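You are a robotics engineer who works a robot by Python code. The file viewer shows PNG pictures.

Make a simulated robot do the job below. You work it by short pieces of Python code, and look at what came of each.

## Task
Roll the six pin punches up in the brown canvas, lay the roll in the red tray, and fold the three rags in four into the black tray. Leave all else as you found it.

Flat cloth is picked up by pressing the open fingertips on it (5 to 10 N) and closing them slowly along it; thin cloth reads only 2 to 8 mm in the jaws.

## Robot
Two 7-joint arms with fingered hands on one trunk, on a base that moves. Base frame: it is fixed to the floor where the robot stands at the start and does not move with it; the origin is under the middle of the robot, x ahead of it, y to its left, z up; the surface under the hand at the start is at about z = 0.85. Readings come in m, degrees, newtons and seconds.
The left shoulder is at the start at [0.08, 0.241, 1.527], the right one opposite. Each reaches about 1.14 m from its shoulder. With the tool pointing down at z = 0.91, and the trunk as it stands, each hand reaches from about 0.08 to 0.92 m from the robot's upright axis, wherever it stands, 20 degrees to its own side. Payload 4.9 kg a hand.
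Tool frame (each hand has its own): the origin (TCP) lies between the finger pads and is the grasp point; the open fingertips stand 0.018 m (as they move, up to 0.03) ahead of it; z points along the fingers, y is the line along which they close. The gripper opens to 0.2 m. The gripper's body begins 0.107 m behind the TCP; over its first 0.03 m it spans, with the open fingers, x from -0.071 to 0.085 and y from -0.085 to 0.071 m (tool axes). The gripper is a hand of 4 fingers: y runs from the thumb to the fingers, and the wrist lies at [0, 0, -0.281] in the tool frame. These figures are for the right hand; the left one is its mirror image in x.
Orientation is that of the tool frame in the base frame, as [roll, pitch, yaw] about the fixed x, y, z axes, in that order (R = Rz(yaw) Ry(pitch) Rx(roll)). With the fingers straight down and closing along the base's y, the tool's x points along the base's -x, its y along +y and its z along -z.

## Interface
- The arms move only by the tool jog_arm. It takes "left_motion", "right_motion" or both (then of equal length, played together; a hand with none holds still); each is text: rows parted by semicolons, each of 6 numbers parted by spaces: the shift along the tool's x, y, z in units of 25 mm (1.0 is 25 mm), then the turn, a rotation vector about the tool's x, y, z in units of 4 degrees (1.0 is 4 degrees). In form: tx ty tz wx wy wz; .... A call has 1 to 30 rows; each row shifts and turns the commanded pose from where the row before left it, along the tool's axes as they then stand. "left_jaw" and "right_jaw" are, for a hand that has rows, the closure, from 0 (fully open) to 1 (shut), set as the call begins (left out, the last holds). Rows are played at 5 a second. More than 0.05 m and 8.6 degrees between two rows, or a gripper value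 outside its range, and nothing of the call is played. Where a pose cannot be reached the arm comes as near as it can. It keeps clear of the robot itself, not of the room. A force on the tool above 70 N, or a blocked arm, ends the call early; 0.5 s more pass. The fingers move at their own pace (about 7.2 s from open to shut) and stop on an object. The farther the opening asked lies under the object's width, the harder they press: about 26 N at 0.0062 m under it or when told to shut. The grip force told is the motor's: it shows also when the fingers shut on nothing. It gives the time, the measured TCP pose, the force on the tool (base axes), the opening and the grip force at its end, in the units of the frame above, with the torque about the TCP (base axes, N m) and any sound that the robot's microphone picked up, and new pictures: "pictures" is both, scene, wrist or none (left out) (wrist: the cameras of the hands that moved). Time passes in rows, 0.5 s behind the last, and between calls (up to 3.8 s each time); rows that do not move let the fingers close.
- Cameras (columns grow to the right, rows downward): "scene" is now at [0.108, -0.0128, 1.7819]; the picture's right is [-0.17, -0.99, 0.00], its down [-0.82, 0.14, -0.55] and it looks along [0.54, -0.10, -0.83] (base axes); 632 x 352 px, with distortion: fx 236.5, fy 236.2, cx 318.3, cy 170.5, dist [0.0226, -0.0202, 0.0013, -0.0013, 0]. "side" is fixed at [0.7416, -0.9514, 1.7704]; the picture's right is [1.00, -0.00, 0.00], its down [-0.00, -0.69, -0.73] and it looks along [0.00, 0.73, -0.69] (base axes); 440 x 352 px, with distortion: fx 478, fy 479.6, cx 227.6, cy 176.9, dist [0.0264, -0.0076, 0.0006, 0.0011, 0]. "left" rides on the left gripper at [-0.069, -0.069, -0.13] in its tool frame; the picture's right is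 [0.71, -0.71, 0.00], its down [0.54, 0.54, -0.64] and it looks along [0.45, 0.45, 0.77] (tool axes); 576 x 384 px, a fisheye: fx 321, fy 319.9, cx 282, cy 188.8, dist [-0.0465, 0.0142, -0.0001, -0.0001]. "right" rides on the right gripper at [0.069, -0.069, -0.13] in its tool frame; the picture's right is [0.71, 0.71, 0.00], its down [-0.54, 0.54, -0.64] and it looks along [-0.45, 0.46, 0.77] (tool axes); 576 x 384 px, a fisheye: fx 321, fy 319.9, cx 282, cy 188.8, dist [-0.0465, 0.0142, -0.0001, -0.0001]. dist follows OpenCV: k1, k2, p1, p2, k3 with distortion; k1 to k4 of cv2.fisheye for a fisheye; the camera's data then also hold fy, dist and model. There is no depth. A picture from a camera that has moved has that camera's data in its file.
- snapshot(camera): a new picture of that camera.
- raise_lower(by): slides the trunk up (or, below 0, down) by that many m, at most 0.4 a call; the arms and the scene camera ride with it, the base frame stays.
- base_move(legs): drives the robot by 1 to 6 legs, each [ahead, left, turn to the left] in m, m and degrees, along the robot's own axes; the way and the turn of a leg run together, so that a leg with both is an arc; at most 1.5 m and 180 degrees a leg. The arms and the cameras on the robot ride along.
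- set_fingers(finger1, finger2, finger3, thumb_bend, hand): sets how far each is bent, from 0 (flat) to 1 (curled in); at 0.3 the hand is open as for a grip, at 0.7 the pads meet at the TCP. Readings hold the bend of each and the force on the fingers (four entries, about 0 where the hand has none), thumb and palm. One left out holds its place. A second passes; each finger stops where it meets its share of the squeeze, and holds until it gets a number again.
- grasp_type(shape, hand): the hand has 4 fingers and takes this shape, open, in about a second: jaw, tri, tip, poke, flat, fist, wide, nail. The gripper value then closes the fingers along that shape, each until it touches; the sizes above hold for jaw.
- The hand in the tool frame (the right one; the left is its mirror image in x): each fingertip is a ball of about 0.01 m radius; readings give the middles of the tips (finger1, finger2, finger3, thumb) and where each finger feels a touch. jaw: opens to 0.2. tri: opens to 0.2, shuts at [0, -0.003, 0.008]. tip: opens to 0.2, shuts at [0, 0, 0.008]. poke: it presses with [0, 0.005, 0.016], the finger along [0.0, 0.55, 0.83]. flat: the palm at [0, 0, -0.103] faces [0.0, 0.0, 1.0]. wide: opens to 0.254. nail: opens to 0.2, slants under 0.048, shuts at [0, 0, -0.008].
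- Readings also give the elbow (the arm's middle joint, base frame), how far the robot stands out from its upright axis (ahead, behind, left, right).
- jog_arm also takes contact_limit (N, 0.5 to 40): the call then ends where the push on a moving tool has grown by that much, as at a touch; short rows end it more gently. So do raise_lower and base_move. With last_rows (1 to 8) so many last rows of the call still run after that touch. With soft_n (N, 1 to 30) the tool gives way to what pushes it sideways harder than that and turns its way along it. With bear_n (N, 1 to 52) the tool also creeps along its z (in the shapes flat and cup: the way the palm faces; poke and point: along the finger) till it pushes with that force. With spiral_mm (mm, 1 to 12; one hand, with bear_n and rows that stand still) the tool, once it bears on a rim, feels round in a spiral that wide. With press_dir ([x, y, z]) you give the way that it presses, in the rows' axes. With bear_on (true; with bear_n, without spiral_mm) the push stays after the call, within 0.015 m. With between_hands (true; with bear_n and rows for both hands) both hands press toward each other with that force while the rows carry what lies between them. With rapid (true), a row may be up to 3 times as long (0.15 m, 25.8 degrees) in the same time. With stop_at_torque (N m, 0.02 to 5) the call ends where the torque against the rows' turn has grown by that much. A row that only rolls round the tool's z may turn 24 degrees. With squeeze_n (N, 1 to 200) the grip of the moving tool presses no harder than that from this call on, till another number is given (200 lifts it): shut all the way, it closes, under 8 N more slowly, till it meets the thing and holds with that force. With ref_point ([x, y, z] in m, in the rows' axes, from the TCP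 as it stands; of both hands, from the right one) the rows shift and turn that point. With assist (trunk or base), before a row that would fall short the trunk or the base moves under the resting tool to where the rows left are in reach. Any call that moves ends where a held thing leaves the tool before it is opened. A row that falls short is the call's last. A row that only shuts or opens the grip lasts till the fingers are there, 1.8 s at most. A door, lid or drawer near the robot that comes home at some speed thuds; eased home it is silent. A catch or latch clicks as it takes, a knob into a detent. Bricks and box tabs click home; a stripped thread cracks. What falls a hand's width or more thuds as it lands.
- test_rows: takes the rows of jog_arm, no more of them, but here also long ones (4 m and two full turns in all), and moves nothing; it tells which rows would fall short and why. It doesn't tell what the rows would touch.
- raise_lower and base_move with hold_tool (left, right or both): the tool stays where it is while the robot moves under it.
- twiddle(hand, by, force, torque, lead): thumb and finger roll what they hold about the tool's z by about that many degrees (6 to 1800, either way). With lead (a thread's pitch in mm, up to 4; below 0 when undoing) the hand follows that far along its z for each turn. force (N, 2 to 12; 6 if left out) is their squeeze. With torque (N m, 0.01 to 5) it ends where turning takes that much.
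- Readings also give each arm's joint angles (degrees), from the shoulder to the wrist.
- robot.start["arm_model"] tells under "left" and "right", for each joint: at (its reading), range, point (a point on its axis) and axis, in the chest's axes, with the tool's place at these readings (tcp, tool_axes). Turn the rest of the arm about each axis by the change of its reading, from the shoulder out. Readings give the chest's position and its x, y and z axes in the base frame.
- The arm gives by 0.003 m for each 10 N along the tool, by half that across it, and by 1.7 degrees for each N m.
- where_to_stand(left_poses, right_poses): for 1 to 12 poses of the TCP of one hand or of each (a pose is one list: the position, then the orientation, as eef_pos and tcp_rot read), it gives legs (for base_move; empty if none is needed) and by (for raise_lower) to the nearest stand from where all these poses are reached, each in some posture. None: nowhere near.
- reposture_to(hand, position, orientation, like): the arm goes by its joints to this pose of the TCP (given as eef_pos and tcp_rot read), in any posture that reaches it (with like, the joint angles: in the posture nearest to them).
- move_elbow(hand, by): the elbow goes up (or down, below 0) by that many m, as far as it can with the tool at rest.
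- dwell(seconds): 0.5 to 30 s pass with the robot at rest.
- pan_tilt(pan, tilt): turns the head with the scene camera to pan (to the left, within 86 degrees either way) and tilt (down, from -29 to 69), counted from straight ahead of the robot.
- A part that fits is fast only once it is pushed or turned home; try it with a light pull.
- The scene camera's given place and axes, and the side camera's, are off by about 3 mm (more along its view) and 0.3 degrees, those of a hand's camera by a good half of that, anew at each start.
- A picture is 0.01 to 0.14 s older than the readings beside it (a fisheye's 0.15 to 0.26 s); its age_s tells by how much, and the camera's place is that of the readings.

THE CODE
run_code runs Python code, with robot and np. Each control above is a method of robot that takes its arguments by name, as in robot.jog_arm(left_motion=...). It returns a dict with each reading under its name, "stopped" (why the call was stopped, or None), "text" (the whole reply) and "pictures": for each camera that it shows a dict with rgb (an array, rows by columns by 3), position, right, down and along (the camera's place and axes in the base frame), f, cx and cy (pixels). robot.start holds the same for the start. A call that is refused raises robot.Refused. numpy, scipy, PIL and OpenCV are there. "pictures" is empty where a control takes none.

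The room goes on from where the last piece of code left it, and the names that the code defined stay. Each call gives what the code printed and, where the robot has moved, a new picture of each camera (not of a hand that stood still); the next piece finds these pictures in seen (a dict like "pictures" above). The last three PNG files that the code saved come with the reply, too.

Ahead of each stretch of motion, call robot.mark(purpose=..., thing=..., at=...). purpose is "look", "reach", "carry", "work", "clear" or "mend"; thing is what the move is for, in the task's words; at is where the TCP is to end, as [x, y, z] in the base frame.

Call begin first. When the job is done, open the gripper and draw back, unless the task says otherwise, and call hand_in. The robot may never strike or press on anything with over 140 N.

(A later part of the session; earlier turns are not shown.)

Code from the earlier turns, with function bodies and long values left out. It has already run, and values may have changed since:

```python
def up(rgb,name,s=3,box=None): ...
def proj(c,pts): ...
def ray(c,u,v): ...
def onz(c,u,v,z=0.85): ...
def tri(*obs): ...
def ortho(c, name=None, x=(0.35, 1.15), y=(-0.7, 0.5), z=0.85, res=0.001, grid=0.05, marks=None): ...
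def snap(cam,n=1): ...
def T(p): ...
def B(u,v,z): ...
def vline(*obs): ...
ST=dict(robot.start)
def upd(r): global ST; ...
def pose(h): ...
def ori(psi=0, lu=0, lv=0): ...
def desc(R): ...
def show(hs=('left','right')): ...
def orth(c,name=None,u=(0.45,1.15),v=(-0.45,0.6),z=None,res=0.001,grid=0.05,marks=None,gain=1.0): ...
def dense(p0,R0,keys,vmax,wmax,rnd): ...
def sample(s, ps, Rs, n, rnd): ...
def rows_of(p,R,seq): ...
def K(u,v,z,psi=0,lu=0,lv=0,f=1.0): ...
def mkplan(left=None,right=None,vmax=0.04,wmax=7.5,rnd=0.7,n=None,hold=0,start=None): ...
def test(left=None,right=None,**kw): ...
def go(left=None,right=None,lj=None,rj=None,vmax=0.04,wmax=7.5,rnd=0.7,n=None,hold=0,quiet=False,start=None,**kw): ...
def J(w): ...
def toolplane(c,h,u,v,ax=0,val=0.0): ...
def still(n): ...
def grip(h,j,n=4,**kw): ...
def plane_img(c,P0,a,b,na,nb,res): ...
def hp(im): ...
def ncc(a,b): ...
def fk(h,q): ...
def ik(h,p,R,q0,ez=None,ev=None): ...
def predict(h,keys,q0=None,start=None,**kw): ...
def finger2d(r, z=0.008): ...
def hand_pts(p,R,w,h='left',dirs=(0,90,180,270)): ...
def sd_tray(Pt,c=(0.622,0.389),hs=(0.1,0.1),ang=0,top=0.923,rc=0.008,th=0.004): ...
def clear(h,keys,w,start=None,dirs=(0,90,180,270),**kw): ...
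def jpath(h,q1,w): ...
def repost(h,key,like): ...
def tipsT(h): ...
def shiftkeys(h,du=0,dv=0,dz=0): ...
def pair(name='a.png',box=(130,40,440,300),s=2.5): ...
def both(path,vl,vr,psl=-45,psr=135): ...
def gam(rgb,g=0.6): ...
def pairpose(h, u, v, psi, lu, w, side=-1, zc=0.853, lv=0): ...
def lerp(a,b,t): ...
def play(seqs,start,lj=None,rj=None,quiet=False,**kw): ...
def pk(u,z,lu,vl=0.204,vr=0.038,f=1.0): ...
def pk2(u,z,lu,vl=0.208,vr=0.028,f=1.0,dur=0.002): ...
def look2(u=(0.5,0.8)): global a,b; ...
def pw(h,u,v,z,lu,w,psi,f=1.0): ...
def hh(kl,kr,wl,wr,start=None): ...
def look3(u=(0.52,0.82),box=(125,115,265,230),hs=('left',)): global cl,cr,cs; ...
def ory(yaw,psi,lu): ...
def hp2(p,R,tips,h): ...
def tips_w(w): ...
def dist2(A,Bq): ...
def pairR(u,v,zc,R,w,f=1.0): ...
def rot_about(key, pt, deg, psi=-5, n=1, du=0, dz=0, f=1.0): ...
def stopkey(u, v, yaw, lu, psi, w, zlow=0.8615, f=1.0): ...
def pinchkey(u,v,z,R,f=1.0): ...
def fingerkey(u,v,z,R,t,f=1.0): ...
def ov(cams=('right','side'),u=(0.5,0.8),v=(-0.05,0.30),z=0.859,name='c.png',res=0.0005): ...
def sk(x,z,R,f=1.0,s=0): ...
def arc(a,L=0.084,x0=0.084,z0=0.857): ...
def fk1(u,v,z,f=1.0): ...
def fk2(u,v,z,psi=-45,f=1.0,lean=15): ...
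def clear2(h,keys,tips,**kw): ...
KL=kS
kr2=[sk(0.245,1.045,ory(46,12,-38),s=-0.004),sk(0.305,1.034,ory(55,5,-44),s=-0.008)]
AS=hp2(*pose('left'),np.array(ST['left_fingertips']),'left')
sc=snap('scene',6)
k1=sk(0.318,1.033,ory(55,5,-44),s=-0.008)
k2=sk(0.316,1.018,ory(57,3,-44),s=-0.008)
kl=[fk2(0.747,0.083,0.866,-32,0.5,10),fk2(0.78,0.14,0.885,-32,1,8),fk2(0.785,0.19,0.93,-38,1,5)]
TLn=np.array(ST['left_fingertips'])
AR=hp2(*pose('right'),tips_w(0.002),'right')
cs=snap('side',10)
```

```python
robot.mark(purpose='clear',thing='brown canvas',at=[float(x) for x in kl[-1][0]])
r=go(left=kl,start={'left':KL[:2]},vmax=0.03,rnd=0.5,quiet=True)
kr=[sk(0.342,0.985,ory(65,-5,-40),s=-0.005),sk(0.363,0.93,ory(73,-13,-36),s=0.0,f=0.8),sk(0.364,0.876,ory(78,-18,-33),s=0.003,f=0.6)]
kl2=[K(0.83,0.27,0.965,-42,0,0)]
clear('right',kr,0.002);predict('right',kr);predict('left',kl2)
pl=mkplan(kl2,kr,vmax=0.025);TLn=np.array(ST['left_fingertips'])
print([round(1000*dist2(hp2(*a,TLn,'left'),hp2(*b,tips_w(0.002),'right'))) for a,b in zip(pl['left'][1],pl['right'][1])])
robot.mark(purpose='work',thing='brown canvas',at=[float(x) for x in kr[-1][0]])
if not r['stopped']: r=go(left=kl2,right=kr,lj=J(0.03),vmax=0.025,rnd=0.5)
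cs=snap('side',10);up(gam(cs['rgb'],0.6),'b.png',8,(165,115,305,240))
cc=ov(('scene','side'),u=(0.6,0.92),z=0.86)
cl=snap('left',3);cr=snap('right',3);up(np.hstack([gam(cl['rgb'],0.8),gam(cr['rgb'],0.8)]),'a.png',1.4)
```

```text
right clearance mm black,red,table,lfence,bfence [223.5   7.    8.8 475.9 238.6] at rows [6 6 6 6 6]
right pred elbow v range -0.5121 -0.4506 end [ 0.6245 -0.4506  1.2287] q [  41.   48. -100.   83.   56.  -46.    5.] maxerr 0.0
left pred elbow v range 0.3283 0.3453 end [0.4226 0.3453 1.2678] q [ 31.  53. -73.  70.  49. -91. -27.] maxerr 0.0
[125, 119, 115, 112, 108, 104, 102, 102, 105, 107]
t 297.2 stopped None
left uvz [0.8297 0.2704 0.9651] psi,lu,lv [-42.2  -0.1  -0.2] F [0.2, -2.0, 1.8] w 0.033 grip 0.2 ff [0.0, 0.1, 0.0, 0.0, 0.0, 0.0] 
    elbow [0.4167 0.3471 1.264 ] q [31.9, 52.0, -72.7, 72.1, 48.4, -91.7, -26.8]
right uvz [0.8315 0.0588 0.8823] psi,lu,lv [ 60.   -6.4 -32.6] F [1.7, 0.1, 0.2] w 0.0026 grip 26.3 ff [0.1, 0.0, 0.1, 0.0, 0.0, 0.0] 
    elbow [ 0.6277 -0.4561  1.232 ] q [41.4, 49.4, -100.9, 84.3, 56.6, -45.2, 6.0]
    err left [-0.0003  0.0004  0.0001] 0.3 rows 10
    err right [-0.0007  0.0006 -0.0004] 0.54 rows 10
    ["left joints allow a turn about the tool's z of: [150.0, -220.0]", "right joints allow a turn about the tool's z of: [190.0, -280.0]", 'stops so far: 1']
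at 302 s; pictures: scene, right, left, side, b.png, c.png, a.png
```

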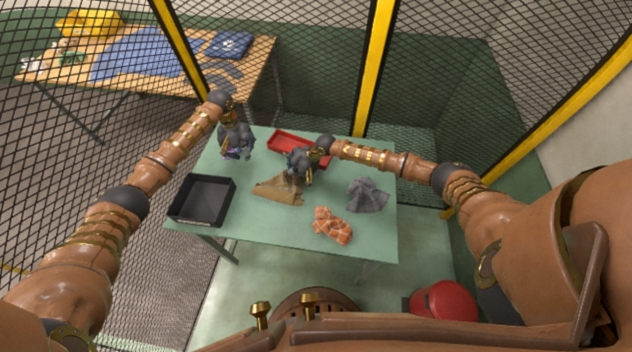

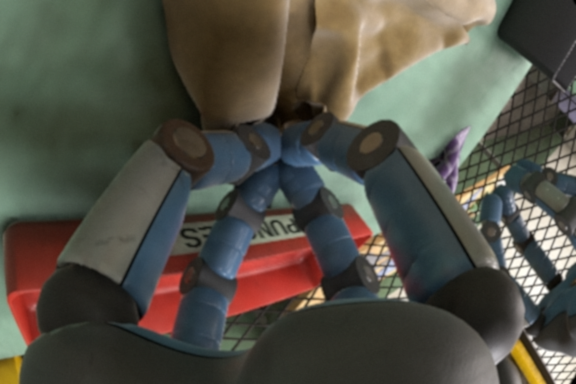

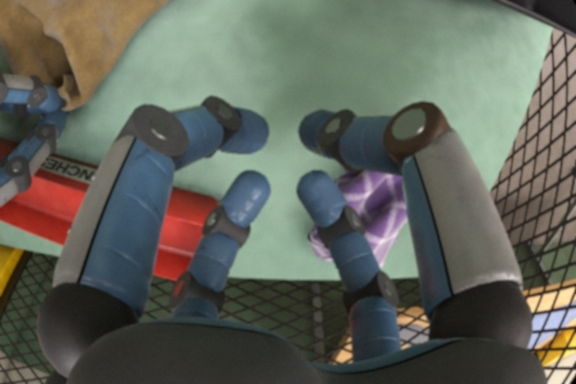

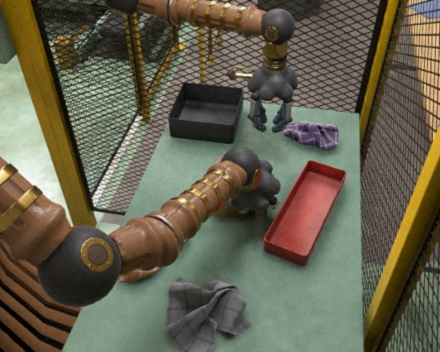

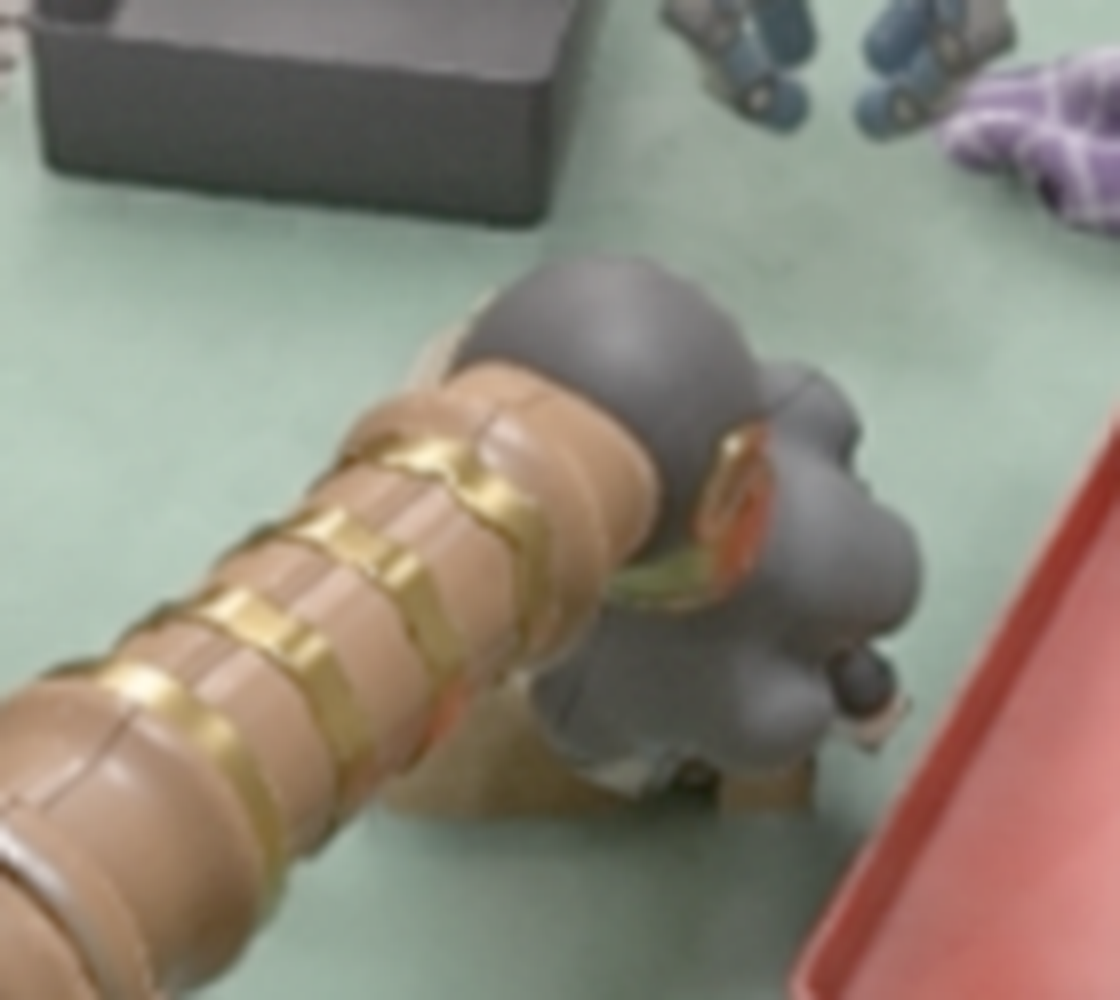

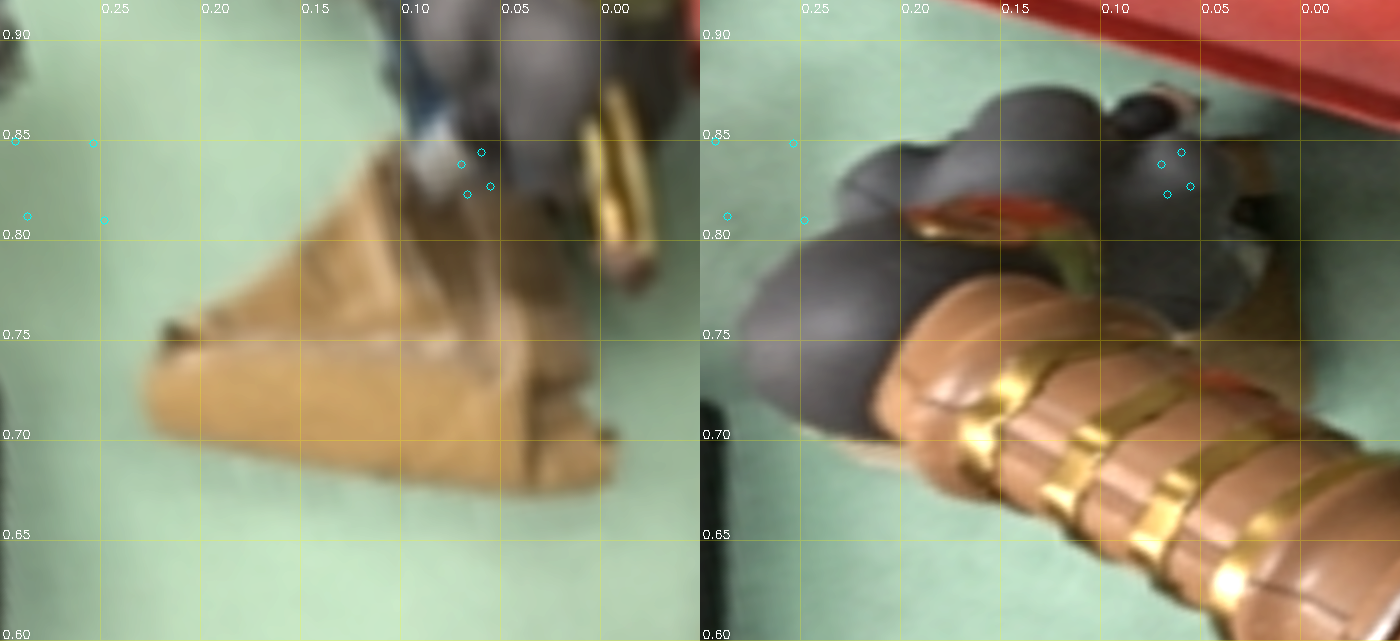

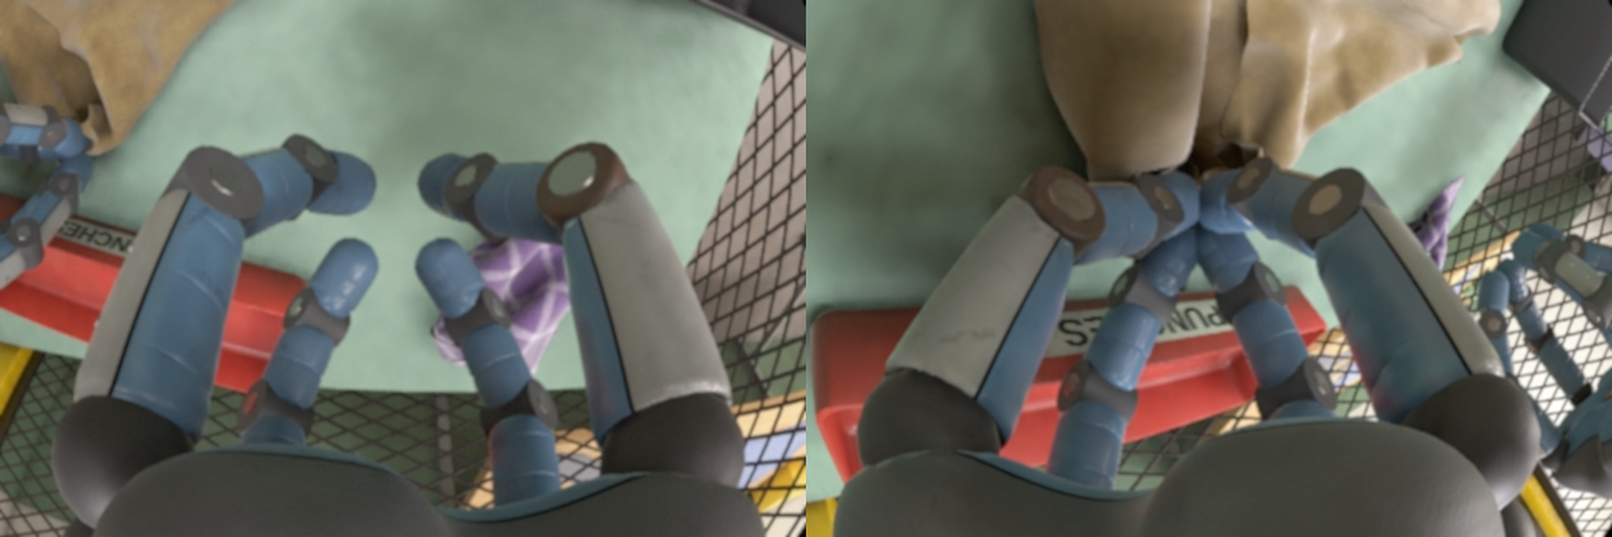

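```python
cc=ov(('left','right'),u=(0.66,0.9),v=(-0.03,0.25),z=0.862,res=0.0004)
sc=snap('scene',10);up(gam(sc['rgb'],0.7),'a.png',14,(245,160,315,215))
cr=snap('right',5);up(gam(cr['rgb'],0.7),'b.png',4,(230,0,520,160))
```

```text
at 302 s; pictures: c.png, a.png, b.png
```

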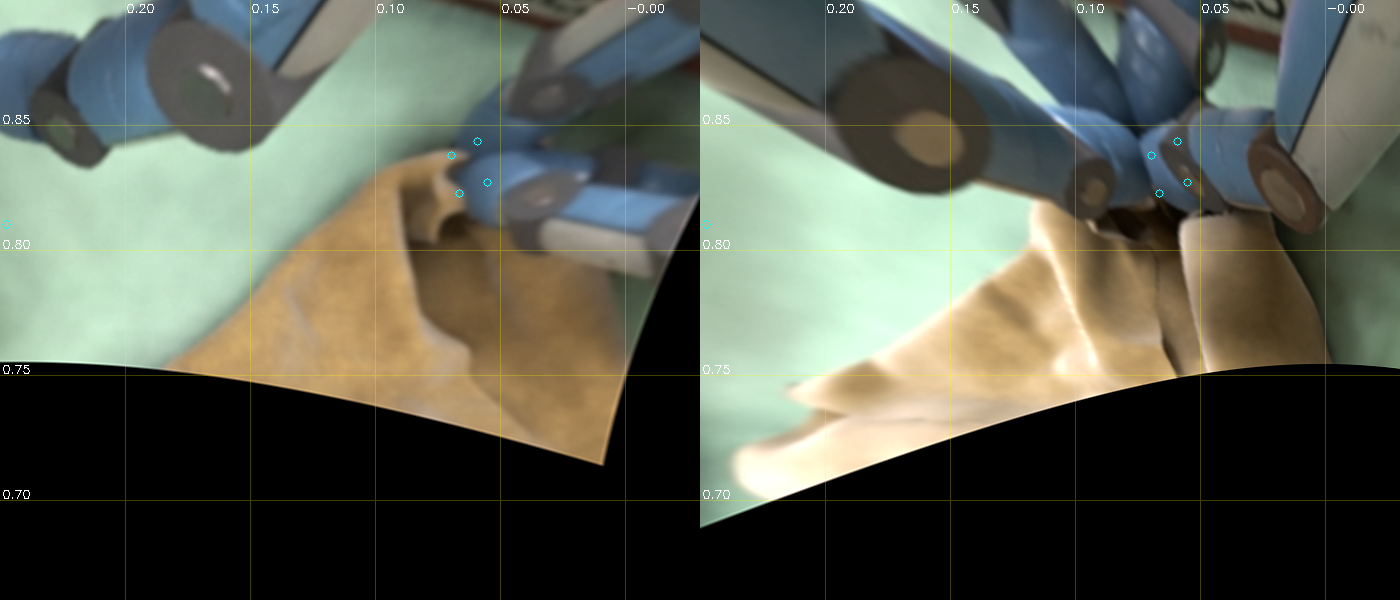

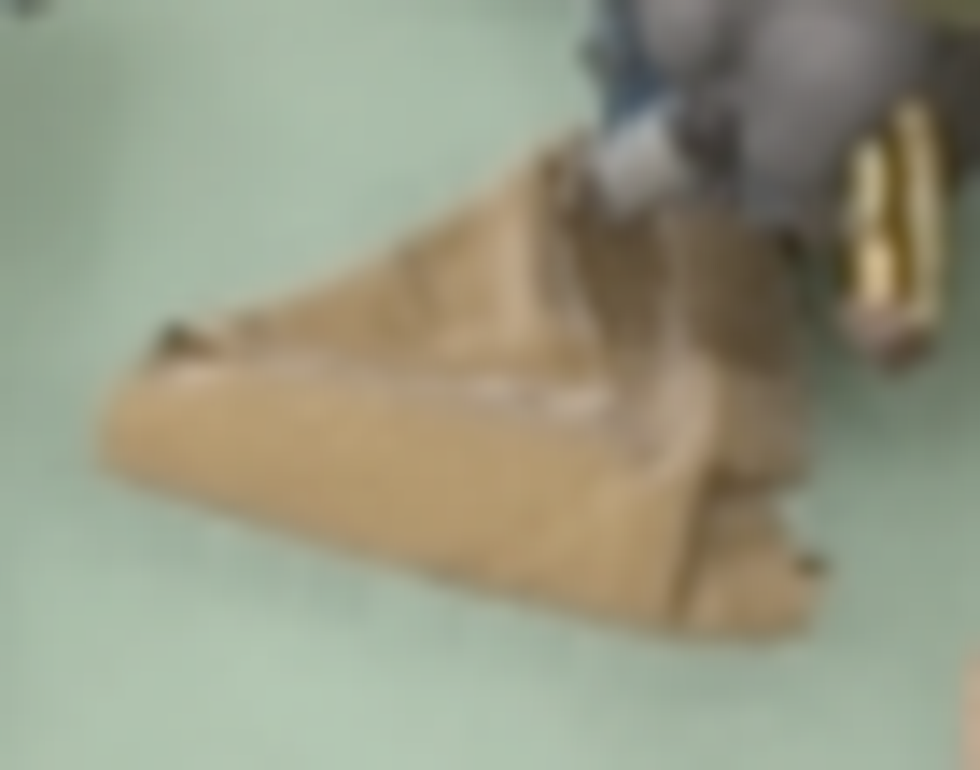

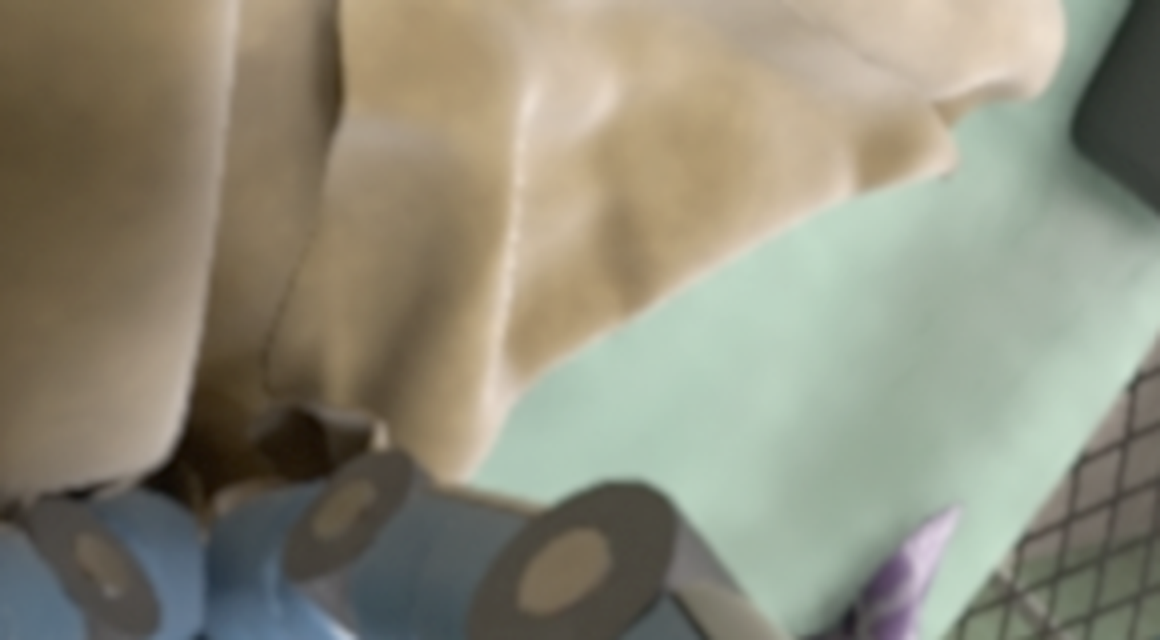

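```python
def lowR(u,v,zc,R,w,f=1.0):
    tips=R.apply(tips_w(w));return (B(u,v,zc)-tips[np.argmin(tips[:,2])],R,f)
RR=ory(88,-45,-33);wr=0.03
p,R=pose('right')
kr=[(p+B(-0.002,-0.004,0.018),R,0.5),pairR(0.782,0.02,0.885,RR,wr),pairR(0.78,0.019,0.868,RR,wr,0.6),pairR(0.78,0.018,0.859,RR,wr,0.25),pairR(0.782,-0.014,0.859,RR,wr,0.4)]
clear('right',kr,wr,vmax=0.025);predict('right',kr)
print(np.round([T(kr[-1][0]+x) for x in RR.apply(tips_w(wr))],3))
AR=hp2(kr[-1][0],kr[-1][1],tips_w(wr),'right')
for tot,lean in [(0,28),(-15,26),(0,22),(-20,22)]:
    RLf=ory(-90,tot+90,-lean);k=lowR(0.747,0.082,0.862,RLf,0.004);AL=hp2(k[0],k[1],tips_w(0.004),'left')
    m=(AL[0][:,0]-AL[1]<0.726)
    print(tot,lean,round(1000*dist2(AL,AR)),'lowest over pile',round((AL[0][m,2]-AL[1][m]).min(),3),np.round([T(k[0]+x) for x in RLf.apply(tips_w(0.004))],3).tolist())
    predict('left',[k])
```

```text
right clearance mm black,red,table,lfence,bfence [215.    2.2  -2.5 466.4 233. ] at rows [ 0  0 10  0  0]
right pred elbow v range -0.509 -0.4551 end [ 0.5818 -0.509   1.2093] q [  54.   46. -104.   91.   60.  -51.   15.] maxerr 0.0
[[ 0.765  0.016  0.878]
 [ 0.801  0.015  0.878]
 [ 0.8   -0.015  0.859]
 [ 0.764 -0.013  0.859]]
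0 28 8 lowest over pile 0.857 [[0.747, 0.082, 0.862], [0.759, 0.071, 0.868], [0.747, 0.061, 0.873], [0.735, 0.071, 0.868]]
left pred elbow v range 0.26 0.3414 end [0.3366 0.26   1.1517] q [ 32.  30. -63.  77.  54. -86.   9.] maxerr 0.0
-15 26 6 lowest over pile 0.855 [[0.747, 0.082, 0.862], [0.756, 0.069, 0.868], [0.741, 0.061, 0.872], [0.732, 0.074, 0.866]]
left pred elbow v range 0.2674 0.3417 end [0.3358 0.2674 1.1545] q [ 34.  31. -67.  78.  54. -86.  -3.] maxerr 0.0
0 22 -1 lowest over pile 0.856 [[0.747, 0.082, 0.862], [0.759, 0.071, 0.866], [0.747, 0.06, 0.871], [0.735, 0.071, 0.866]]
left pred elbow v range 0.2581 0.3415 end [0.3402 0.2581 1.1526] q [ 32.  31. -65.  79.  49. -87.  14.] maxerr 0.0
-20 22 5 lowest over pile 0.854 [[0.747, 0.082, 0.862], [0.754, 0.068, 0.868], [0.739, 0.061, 0.87], [0.732, 0.075, 0.865]]
left pred elbow v range 0.2697 0.3419 end [0.3386 0.2697 1.1569] q [ 34.  32. -70.  80.  51. -86.  -5.] maxerr 0.0
at 302 s; pictures: none, as the robot has not moved
```

```python
p,R=pose('right')
kr[0]=(p+B(-0.007,-0.003,0.02),R,0.3)
robot.mark(purpose='work',thing='brown canvas',at=[float(x) for x in kr[-1][0]])
RLf=ory(-90,85,-28)
kl=[lowR(0.775,0.17,0.925,ory(-90,70,-18),0.004)]
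pl=mkplan(kl,kr,vmax=0.025);print([round(1000*dist2(hp2(*a,tips_w(0.01),'left'),hp2(*b,tips_w(wr),'right'))) for a,b in zip(pl['left'][1],pl['right'][1])])
r=go(left=kl,right=kr,rj=J(wr),lj=J(0.004),vmax=0.025,rnd=0.45);KR=kr[-1];print(np.round(tipsT('right'),4))
cc=ov(('left','right'),u=(0.64,0.9),v=(-0.06,0.25),z=0.86,res=0.00045)
sc=snap('scene',10);up(gam(sc['rgb'],0.7),'a.png',14,(245,160,315,215))
```

```text
[130, 123, 116, 114, 116, 112, 108, 104, 100, 99, 98, 98, 98]
t 305.3 stopped None
left uvz [0.7706 0.1615 0.9363] psi,lu,lv [-20.    0.3  18.1] F [-0.7, -0.9, 0.7] w 0.003 grip 0.0 ff [0.0, 0.0, 0.1, 0.0, 0.0, 0.0] 
    elbow [0.3578 0.313  1.192 ] q [36.1, 38.9, -67.3, 80.8, 53.4, -92.6, -6.2]
right uvz [ 0.782  -0.0034  0.8768] psi,lu,lv [ 42.7  -1.3 -32.9] F [0.9, 3.7, 5.2] w 0.0304 grip 0.1 ff [0.0, 0.1, 0.0, 0.0, 4.0, 0.0] 
    elbow [ 0.5769 -0.5121  1.207 ] q [54.4, 45.1, -104.3, 92.0, 59.1, -51.4, 16.2]
    err left [-0.0003 -0.0003  0.0002] 0.32 rows 13
    err right [-0.0004  0.0001  0.0015] 0.3 rows 13
    ["left joints allow a turn about the tool's z of: [170.0, -190.0]", "right joints allow a turn about the tool's z of: [180.0, -290.0]", 'stops so far: 1']
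[[ 0.7654  0.017   0.8791]
 [ 0.801   0.0152  0.8794]
 [ 0.799  -0.0145  0.8609]
 [ 0.7639 -0.0133  0.862 ]]
at 306 s; pictures: scene, right, left, side, c.png, a.png
```

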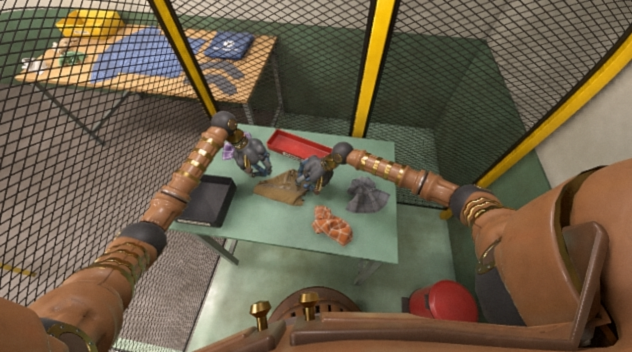

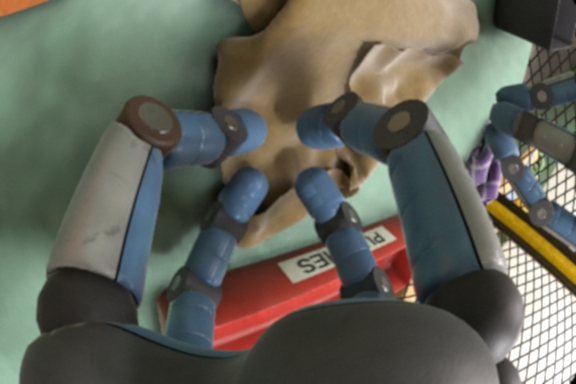

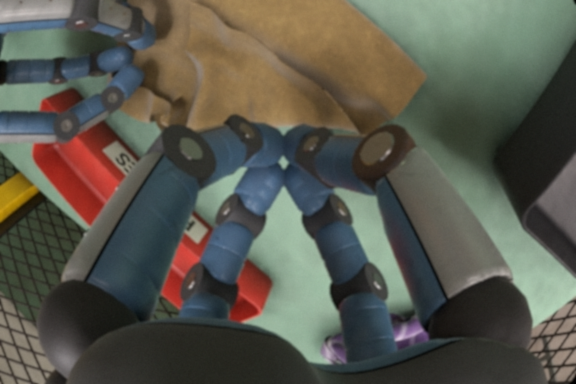

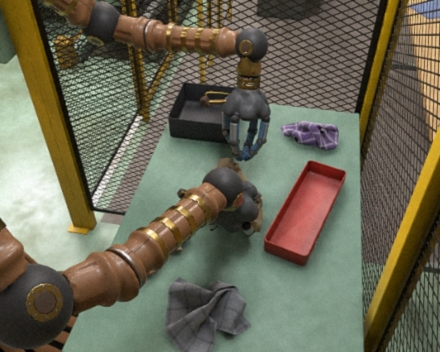

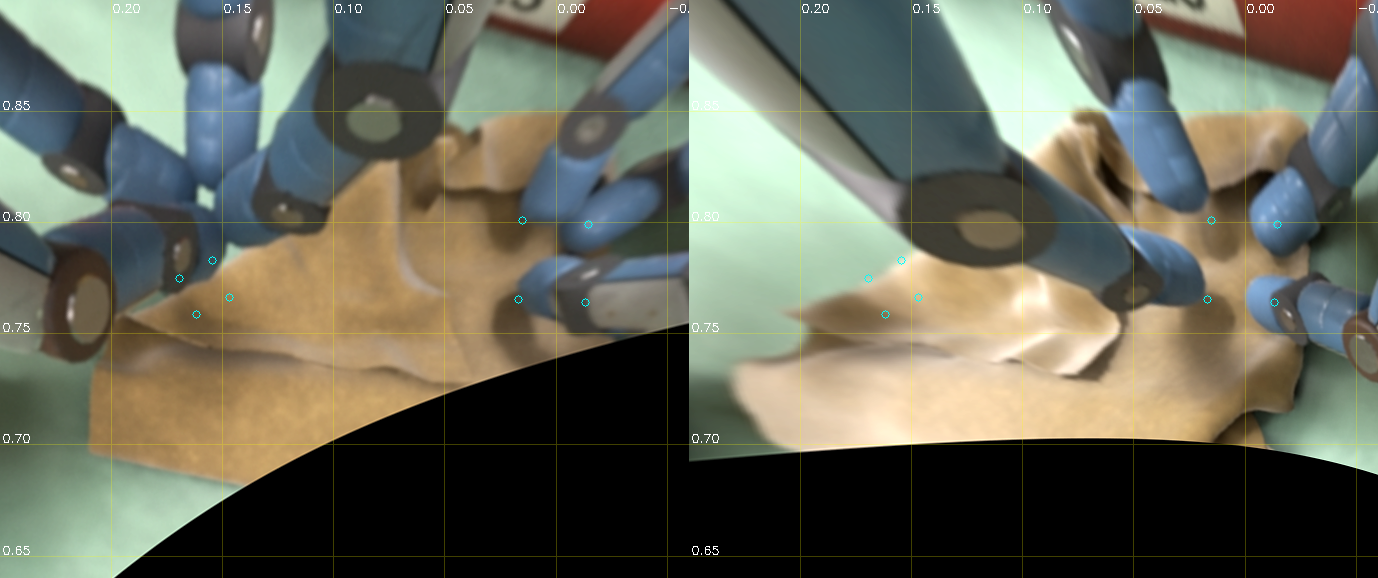

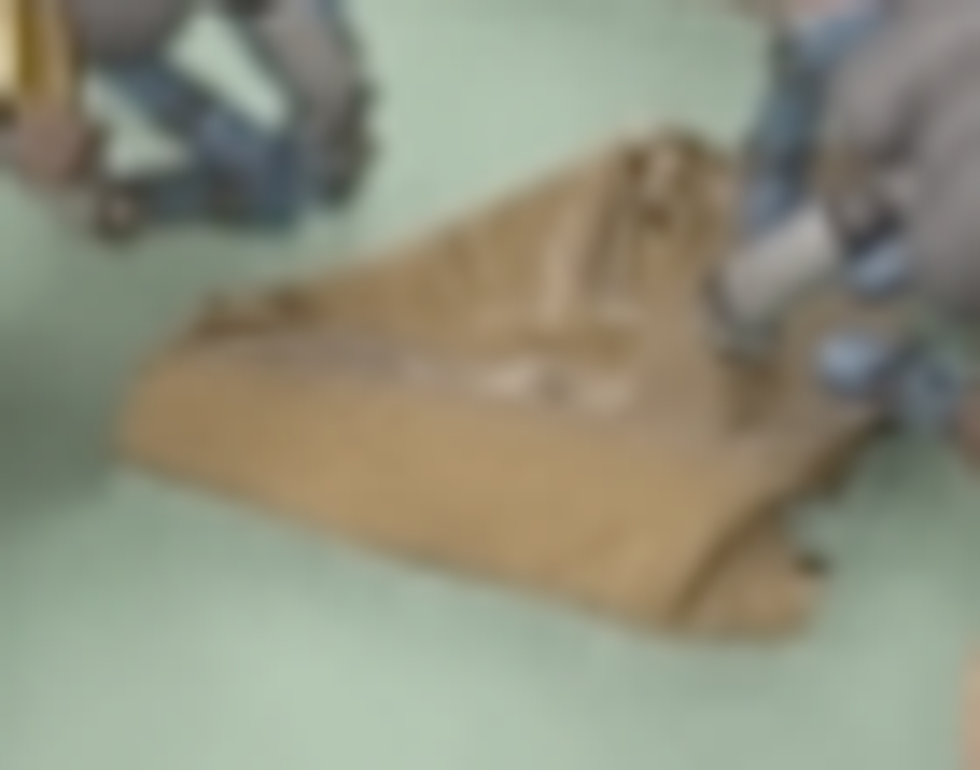

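```python
wl=0.004
kl=[lowR(0.757,0.088,0.885,RLf,wl),lowR(0.755,0.078,0.870,RLf,wl,0.6),lowR(0.755,0.078,0.8605,RLf,wl,0.25),lowR(0.775,0.098,0.860,RLf,wl,0.5),lowR(0.858,0.19,0.8595,ory(-90,75,-26),wl,0.7)]
AR=hp2(*pose('right'),np.array(ST['right_fingertips']),'right')
print([round(1000*dist2(AR,hp2(p,R,tips_w(wl),'left'))) for p,R in mkplan(kl,None,vmax=0.025)['left'][1]])
clear('left',kl,wl,vmax=0.025);predict('left',kl)
```

```text
[90, 73, 53, 33, 17, 7, 5, 10, 19, 31, 45, 56, 66, 76, 87, 99, 110, 115]
left clearance mm black,red,table,lfence,bfence [ 85.5  23.8  -2.  257.3 202.7] at rows [15 17 17 17 17]
left pred elbow v range 0.2642 0.306 end [0.462  0.2706 1.2528] q [ 17.  49. -57.  40.  67. -78. -22.] maxerr 0.0
at 306 s; pictures: none, as the robot has not moved
```

```python
RLf=ory(-90,85,-32)
kl=[lowR(0.757,0.090,0.885,RLf,wl),lowR(0.755,0.079,0.870,RLf,wl,0.6),lowR(0.755,0.079,0.8605,RLf,wl,0.25),lowR(0.775,0.099,0.860,RLf,wl,0.5),lowR(0.858,0.19,0.8595,ory(-90,75,-26),wl,0.7)]
print(min([round(1000*dist2(AR,hp2(p,R,tips_w(wl),'left'))) for p,R in mkplan(kl,None,vmax=0.025)['left'][1]]))
robot.mark(purpose='work',thing='brown canvas',at=[float(x) for x in kl[-1][0]])
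r=go(left=kl,vmax=0.025,rnd=0.45);KL=kl[-1];print(np.round(tipsT('left'),4));show(('right',))
cc=ov(('left','right'),u=(0.64,0.92),v=(-0.06,0.26),z=0.858,res=0.00045)
sc=snap('scene',10);up(gam(sc['rgb'],0.7),'a.png',14,(245,152,315,215))
```

```text
11
t 309.4 stopped None
left uvz [0.8552 0.1833 0.8724] psi,lu,lv [-14.5  -0.1  26.3] F [-0.6, -3.6, 3.3] w 0.003 grip 0.1 ff [0.1, 0.0, 0.0, 0.0, 0.0, 0.1] 
    elbow [0.4532 0.2745 1.245 ] q [18.4, 47.6, -56.2, 43.3, 65.6, -79.2, -20.8]
    err left [0.0003 0.0002 0.0006] 0.61 rows 17
    ["left joints allow a turn about the tool's z of: [150.0, -200.0]", 'stops so far: 1']
[[0.852  0.1677 0.8692]
 [0.8678 0.1764 0.8656]
 [0.8585 0.1888 0.861 ]
 [0.8431 0.1813 0.863 ]]
t 309.4 stopped None
right uvz [ 0.7829 -0.0037  0.8779] psi,lu,lv [ 42.6  -1.3 -32.8] F [2.2, 3.3, 8.6] w 0.0304 grip 0.0 ff [0.1, 0.0, 0.0, 0.0, 6.4, 0.1] 
    elbow [ 0.5778 -0.5119  1.207 ] q [54.4, 45.1, -104.2, 92.1, 59.1, -51.4, 16.3]
at 309 s; pictures: scene, left, side, c.png, a.png
```

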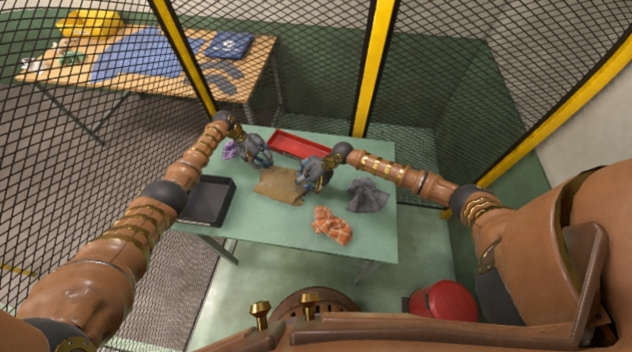

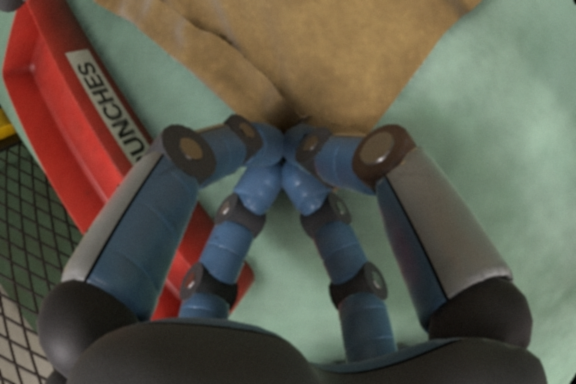

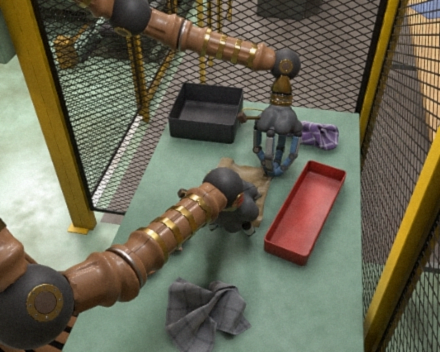

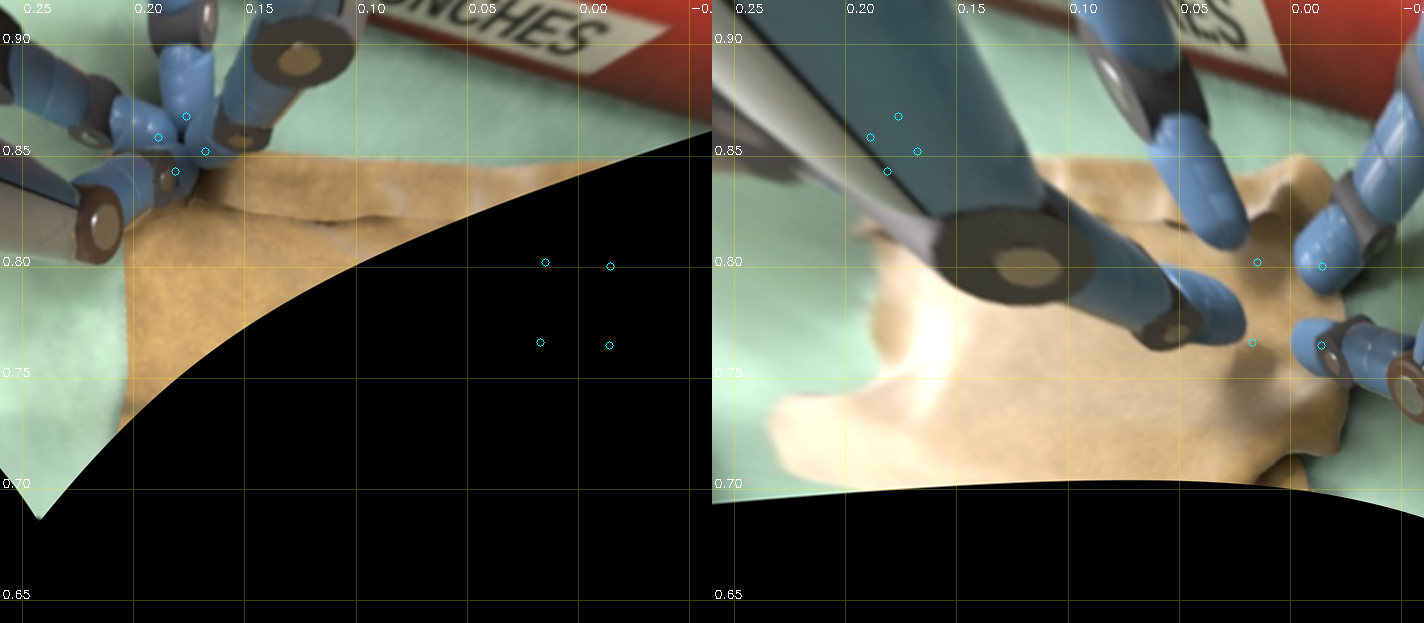

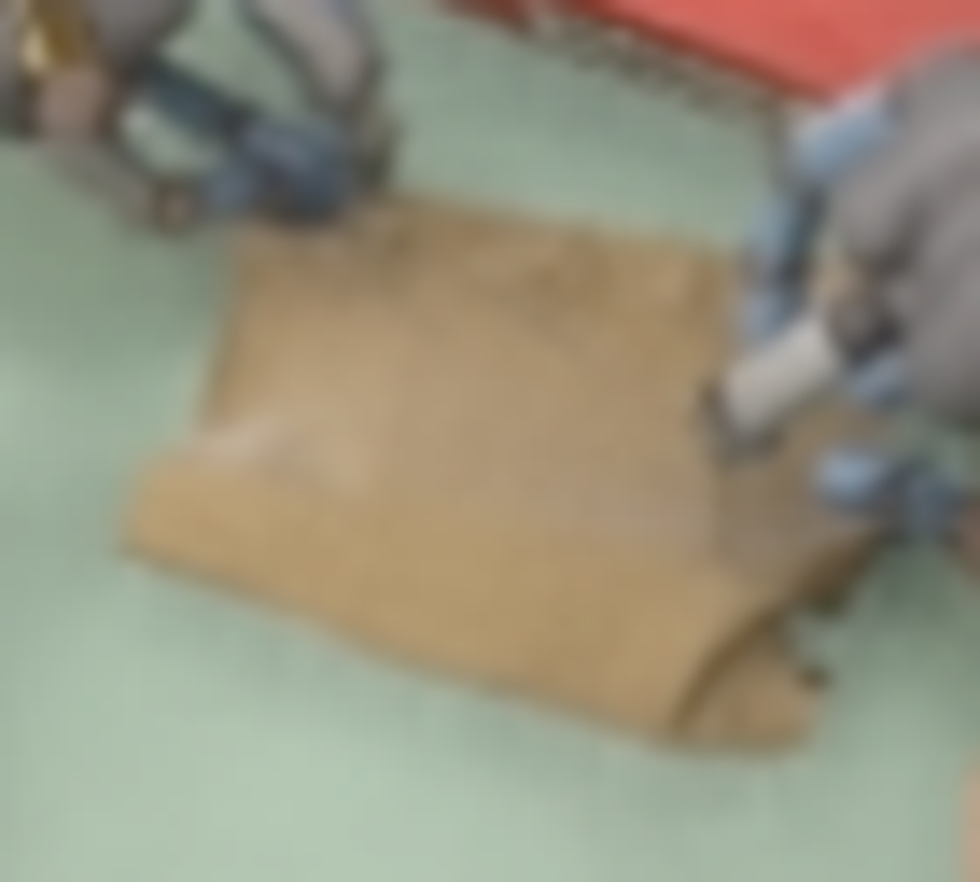

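```python
wp=0.034
p,R=pose('left');pr,Rr=pose('right')
kl=[(p+B(-0.002,0,0.014),R,0.6),K(0.842,0.178,0.892,-35,0,6),K(0.842,0.178,0.876,-45,0,0,0.7),K(0.842,0.178,0.8675,-45,0,0,0.25)]
kr=[(pr+B(0,0,0.014),Rr,0.6),K(0.83,0.010,0.895,34,0,-8),K(0.837,0.012,0.876,31,0,0,0.7),K(0.837,0.012,0.8675,31,0,0,0.25)]
clear('left',kl,wp);clear('right',kr,wp);hh(kl,kr,wp,wp);predict('left',kl);predict('right',kr)
print(np.round([T(kl[-1][0]+x) for x in kl[-1][1].apply(tips_w(wp))],3));print(np.round([T(kr[-1][0]+x) for x in kr[-1][1].apply(tips_w(wp))],3))
# fold back path
def fb(a,v0,psi,lu,f=1.0,L=0.172,uc=0.675,dv=0): 
    return K(uc+L*np.cos(np.radians(a)),v0+dv,0.868+L*np.sin(np.radians(a)),psi,lu,0,f)
FL=[K(0.838,0.178,0.89,-45,0,0,0.6),fb(35,0.18,-45,-3,L=0.178),fb(65,0.182,-45,-6,L=0.183),fb(95,0.186,-45,-6,L=0.183),fb(130,0.19,-45,-4,L=0.18),K(0.505,0.194,0.92,-45,0),K(0.495,0.196,0.882,-45,0,0,0.6)]
FR=[K(0.833,0.012,0.89,31,0,0,0.6),fb(35,0.013,34,-3,L=0.178,uc=0.668),fb(65,0.015,37,-6,L=0.183,uc=0.666),fb(95,0.019,40,-6,L=0.183,uc=0.666),fb(130,0.023,42,-4,L=0.18,uc=0.666),K(0.495,0.027,0.92,43,0),K(0.485,0.029,0.882,43,0,0,0.6)]
q=predict('left',kl);predict('left',FL,q0=q,start={'left':kl[-1][:2]})
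hh(FL,FR,0.003,0.003,start={'left':kl[-1][:2],'right':kr[-1][:2]})
```

```text
left clearance mm black,red,table,lfence,bfence [ 84.5  17.6  -2.  257.4 197.9] at rows [4 0 9 0 0]
right clearance mm black,red,table,lfence,bfence [222.9  -3.9  -2.  482.3 222.3] at rows [8 8 8 8 8]
hand-hand mm [102.  97.  91.  81.  61.  47.  39.  36.  35.  35.]
left pred elbow v range 0.2733 0.2847 end [0.4498 0.2752 1.2426] q [ 20.  48. -73.  59.  47. -81. -27.] maxerr 0.0
right pred elbow v range -0.508 -0.3473 end [ 0.6737 -0.3473  1.2763] q [ 22.  56. -95.  69.  59. -75.  40.] maxerr 0.0
[[0.861 0.197 0.86 ]
 [0.861 0.159 0.86 ]
 [0.823 0.159 0.86 ]
 [0.823 0.197 0.86 ]]
[[ 0.823  0.035  0.86 ]
 [ 0.86   0.026  0.86 ]
 [ 0.851 -0.011  0.86 ]
 [ 0.814 -0.002  0.86 ]]
left pred elbow v range 0.2733 0.2847 end [0.4498 0.2752 1.2426] q [ 20.  48. -73.  59.  47. -81. -27.] maxerr 0.0
left pred elbow v range 0.2799 0.3743 end [0.1202 0.3733 1.1773] q [  86.   41. -123.  119.   33.  -93.  -17.] maxerr 0.0
hand-hand mm [39. 39. 40. 41. 42. 42. 43. 44. 44. 45. 45. 46. 46. 46. 46. 46. 46.]
at 309 s; pictures: none, as the robot has not moved
```

```python
show()
```

```text
t 309.4 stopped None
left uvz [0.8552 0.1833 0.8724] psi,lu,lv [-14.5  -0.1  26.3] F [-0.6, -3.6, 3.3] w 0.003 grip 0.1 ff [0.1, 0.0, 0.0, 0.0, 0.0, 0.1] 
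    elbow [0.4532 0.2745 1.245 ] q [18.4, 47.6, -56.2, 43.3, 65.6, -79.2, -20.8]
right uvz [ 0.7829 -0.0037  0.8779] psi,lu,lv [ 42.6  -1.3 -32.8] F [2.2, 3.3, 8.6] w 0.0304 grip 0.0 ff [0.1, 0.0, 0.0, 0.0, 6.4, 0.1] 
    elbow [ 0.5778 -0.5119  1.207 ] q [54.4, 45.1, -104.2, 92.1, 59.1, -51.4, 16.3]
at 309 s; pictures: none, as the robot has not moved
```

```python
cs=snap('side',5);up(gam(cs['rgb'],0.8),'b.png',4,(60,60,380,300))
cl=snap('left',3);cr=snap('right',3)
up(np.hstack([gam(cl['rgb'],0.8),gam(cr['rgb'],0.8)]),'a.png',1.6)
sc=snap('scene',5);up(gam(sc['rgb'],0.8),'c.png',4,(150,40,480,260))
for k in kl: print('kl',T(k[0]).round(4),desc(k[1]),k[2:] )
for k in kr: print('kr',T(k[0]).round(4),desc(k[1]),k[2:])
for k in FL: print('FL',T(k[0]).round(4),desc(k[1]),k[2:])
for k in FR: print('FR',T(k[0]).round(4),desc(k[1]),k[2:])
```

```text
kl [0.8532 0.1833 0.8864] [-14.5  -0.1  26.3] (0.6,)
kl [0.842 0.178 0.892] [-35.  -0.   6.] (1.0,)
kl [0.842 0.178 0.876] [-45.   0.  -0.] (0.7,)
kl [0.842  0.178  0.8675] [-45.   0.  -0.] (0.25,)
kr [ 0.7829 -0.0037  0.8919] [ 42.6  -1.3 -32.8] (0.6,)
kr [0.83  0.01  0.895] [34.  0. -8.] (1.0,)
kr [0.837 0.012 0.876] [31.  0. -0.] (0.7,)
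kr [0.837  0.012  0.8675] [31.  0. -0.] (0.25,)
FL [0.838 0.178 0.89 ] [-45.   0.  -0.] (0.6,)
FL [0.8208 0.18   0.9701] [-45.  -3.  -0.] (1.0,)
FL [0.7523 0.182  1.0339] [-45.  -6.   0.] (1.0,)
FL [0.6591 0.186  1.0503] [-45.  -6.   0.] (1.0,)
FL [0.5593 0.19   1.0059] [-45.  -4.  -0.] (1.0,)
FL [0.505 0.194 0.92 ] [-45.   0.  -0.] (1.0,)
FL [0.495 0.196 0.882] [-45.   0.  -0.] (0.6,)
FR [0.833 0.012 0.89 ] [31.  0. -0.] (0.6,)
FR [0.8138 0.013  0.9701] [34. -3.  0.] (1.0,)
FR [0.7433 0.015  1.0339] [37. -6.  0.] (1.0,)
FR [0.6501 0.019  1.0503] [40. -6. -0.] (1.0,)
FR [0.5503 0.023  1.0059] [42. -4. -0.] (1.0,)
FR [0.495 0.027 0.92 ] [43.  0. -0.] (1.0,)
FR [0.485 0.029 0.882] [43.  0. -0.] (0.6,)
at 309 s; pictures: b.png, a.png, c.png
```

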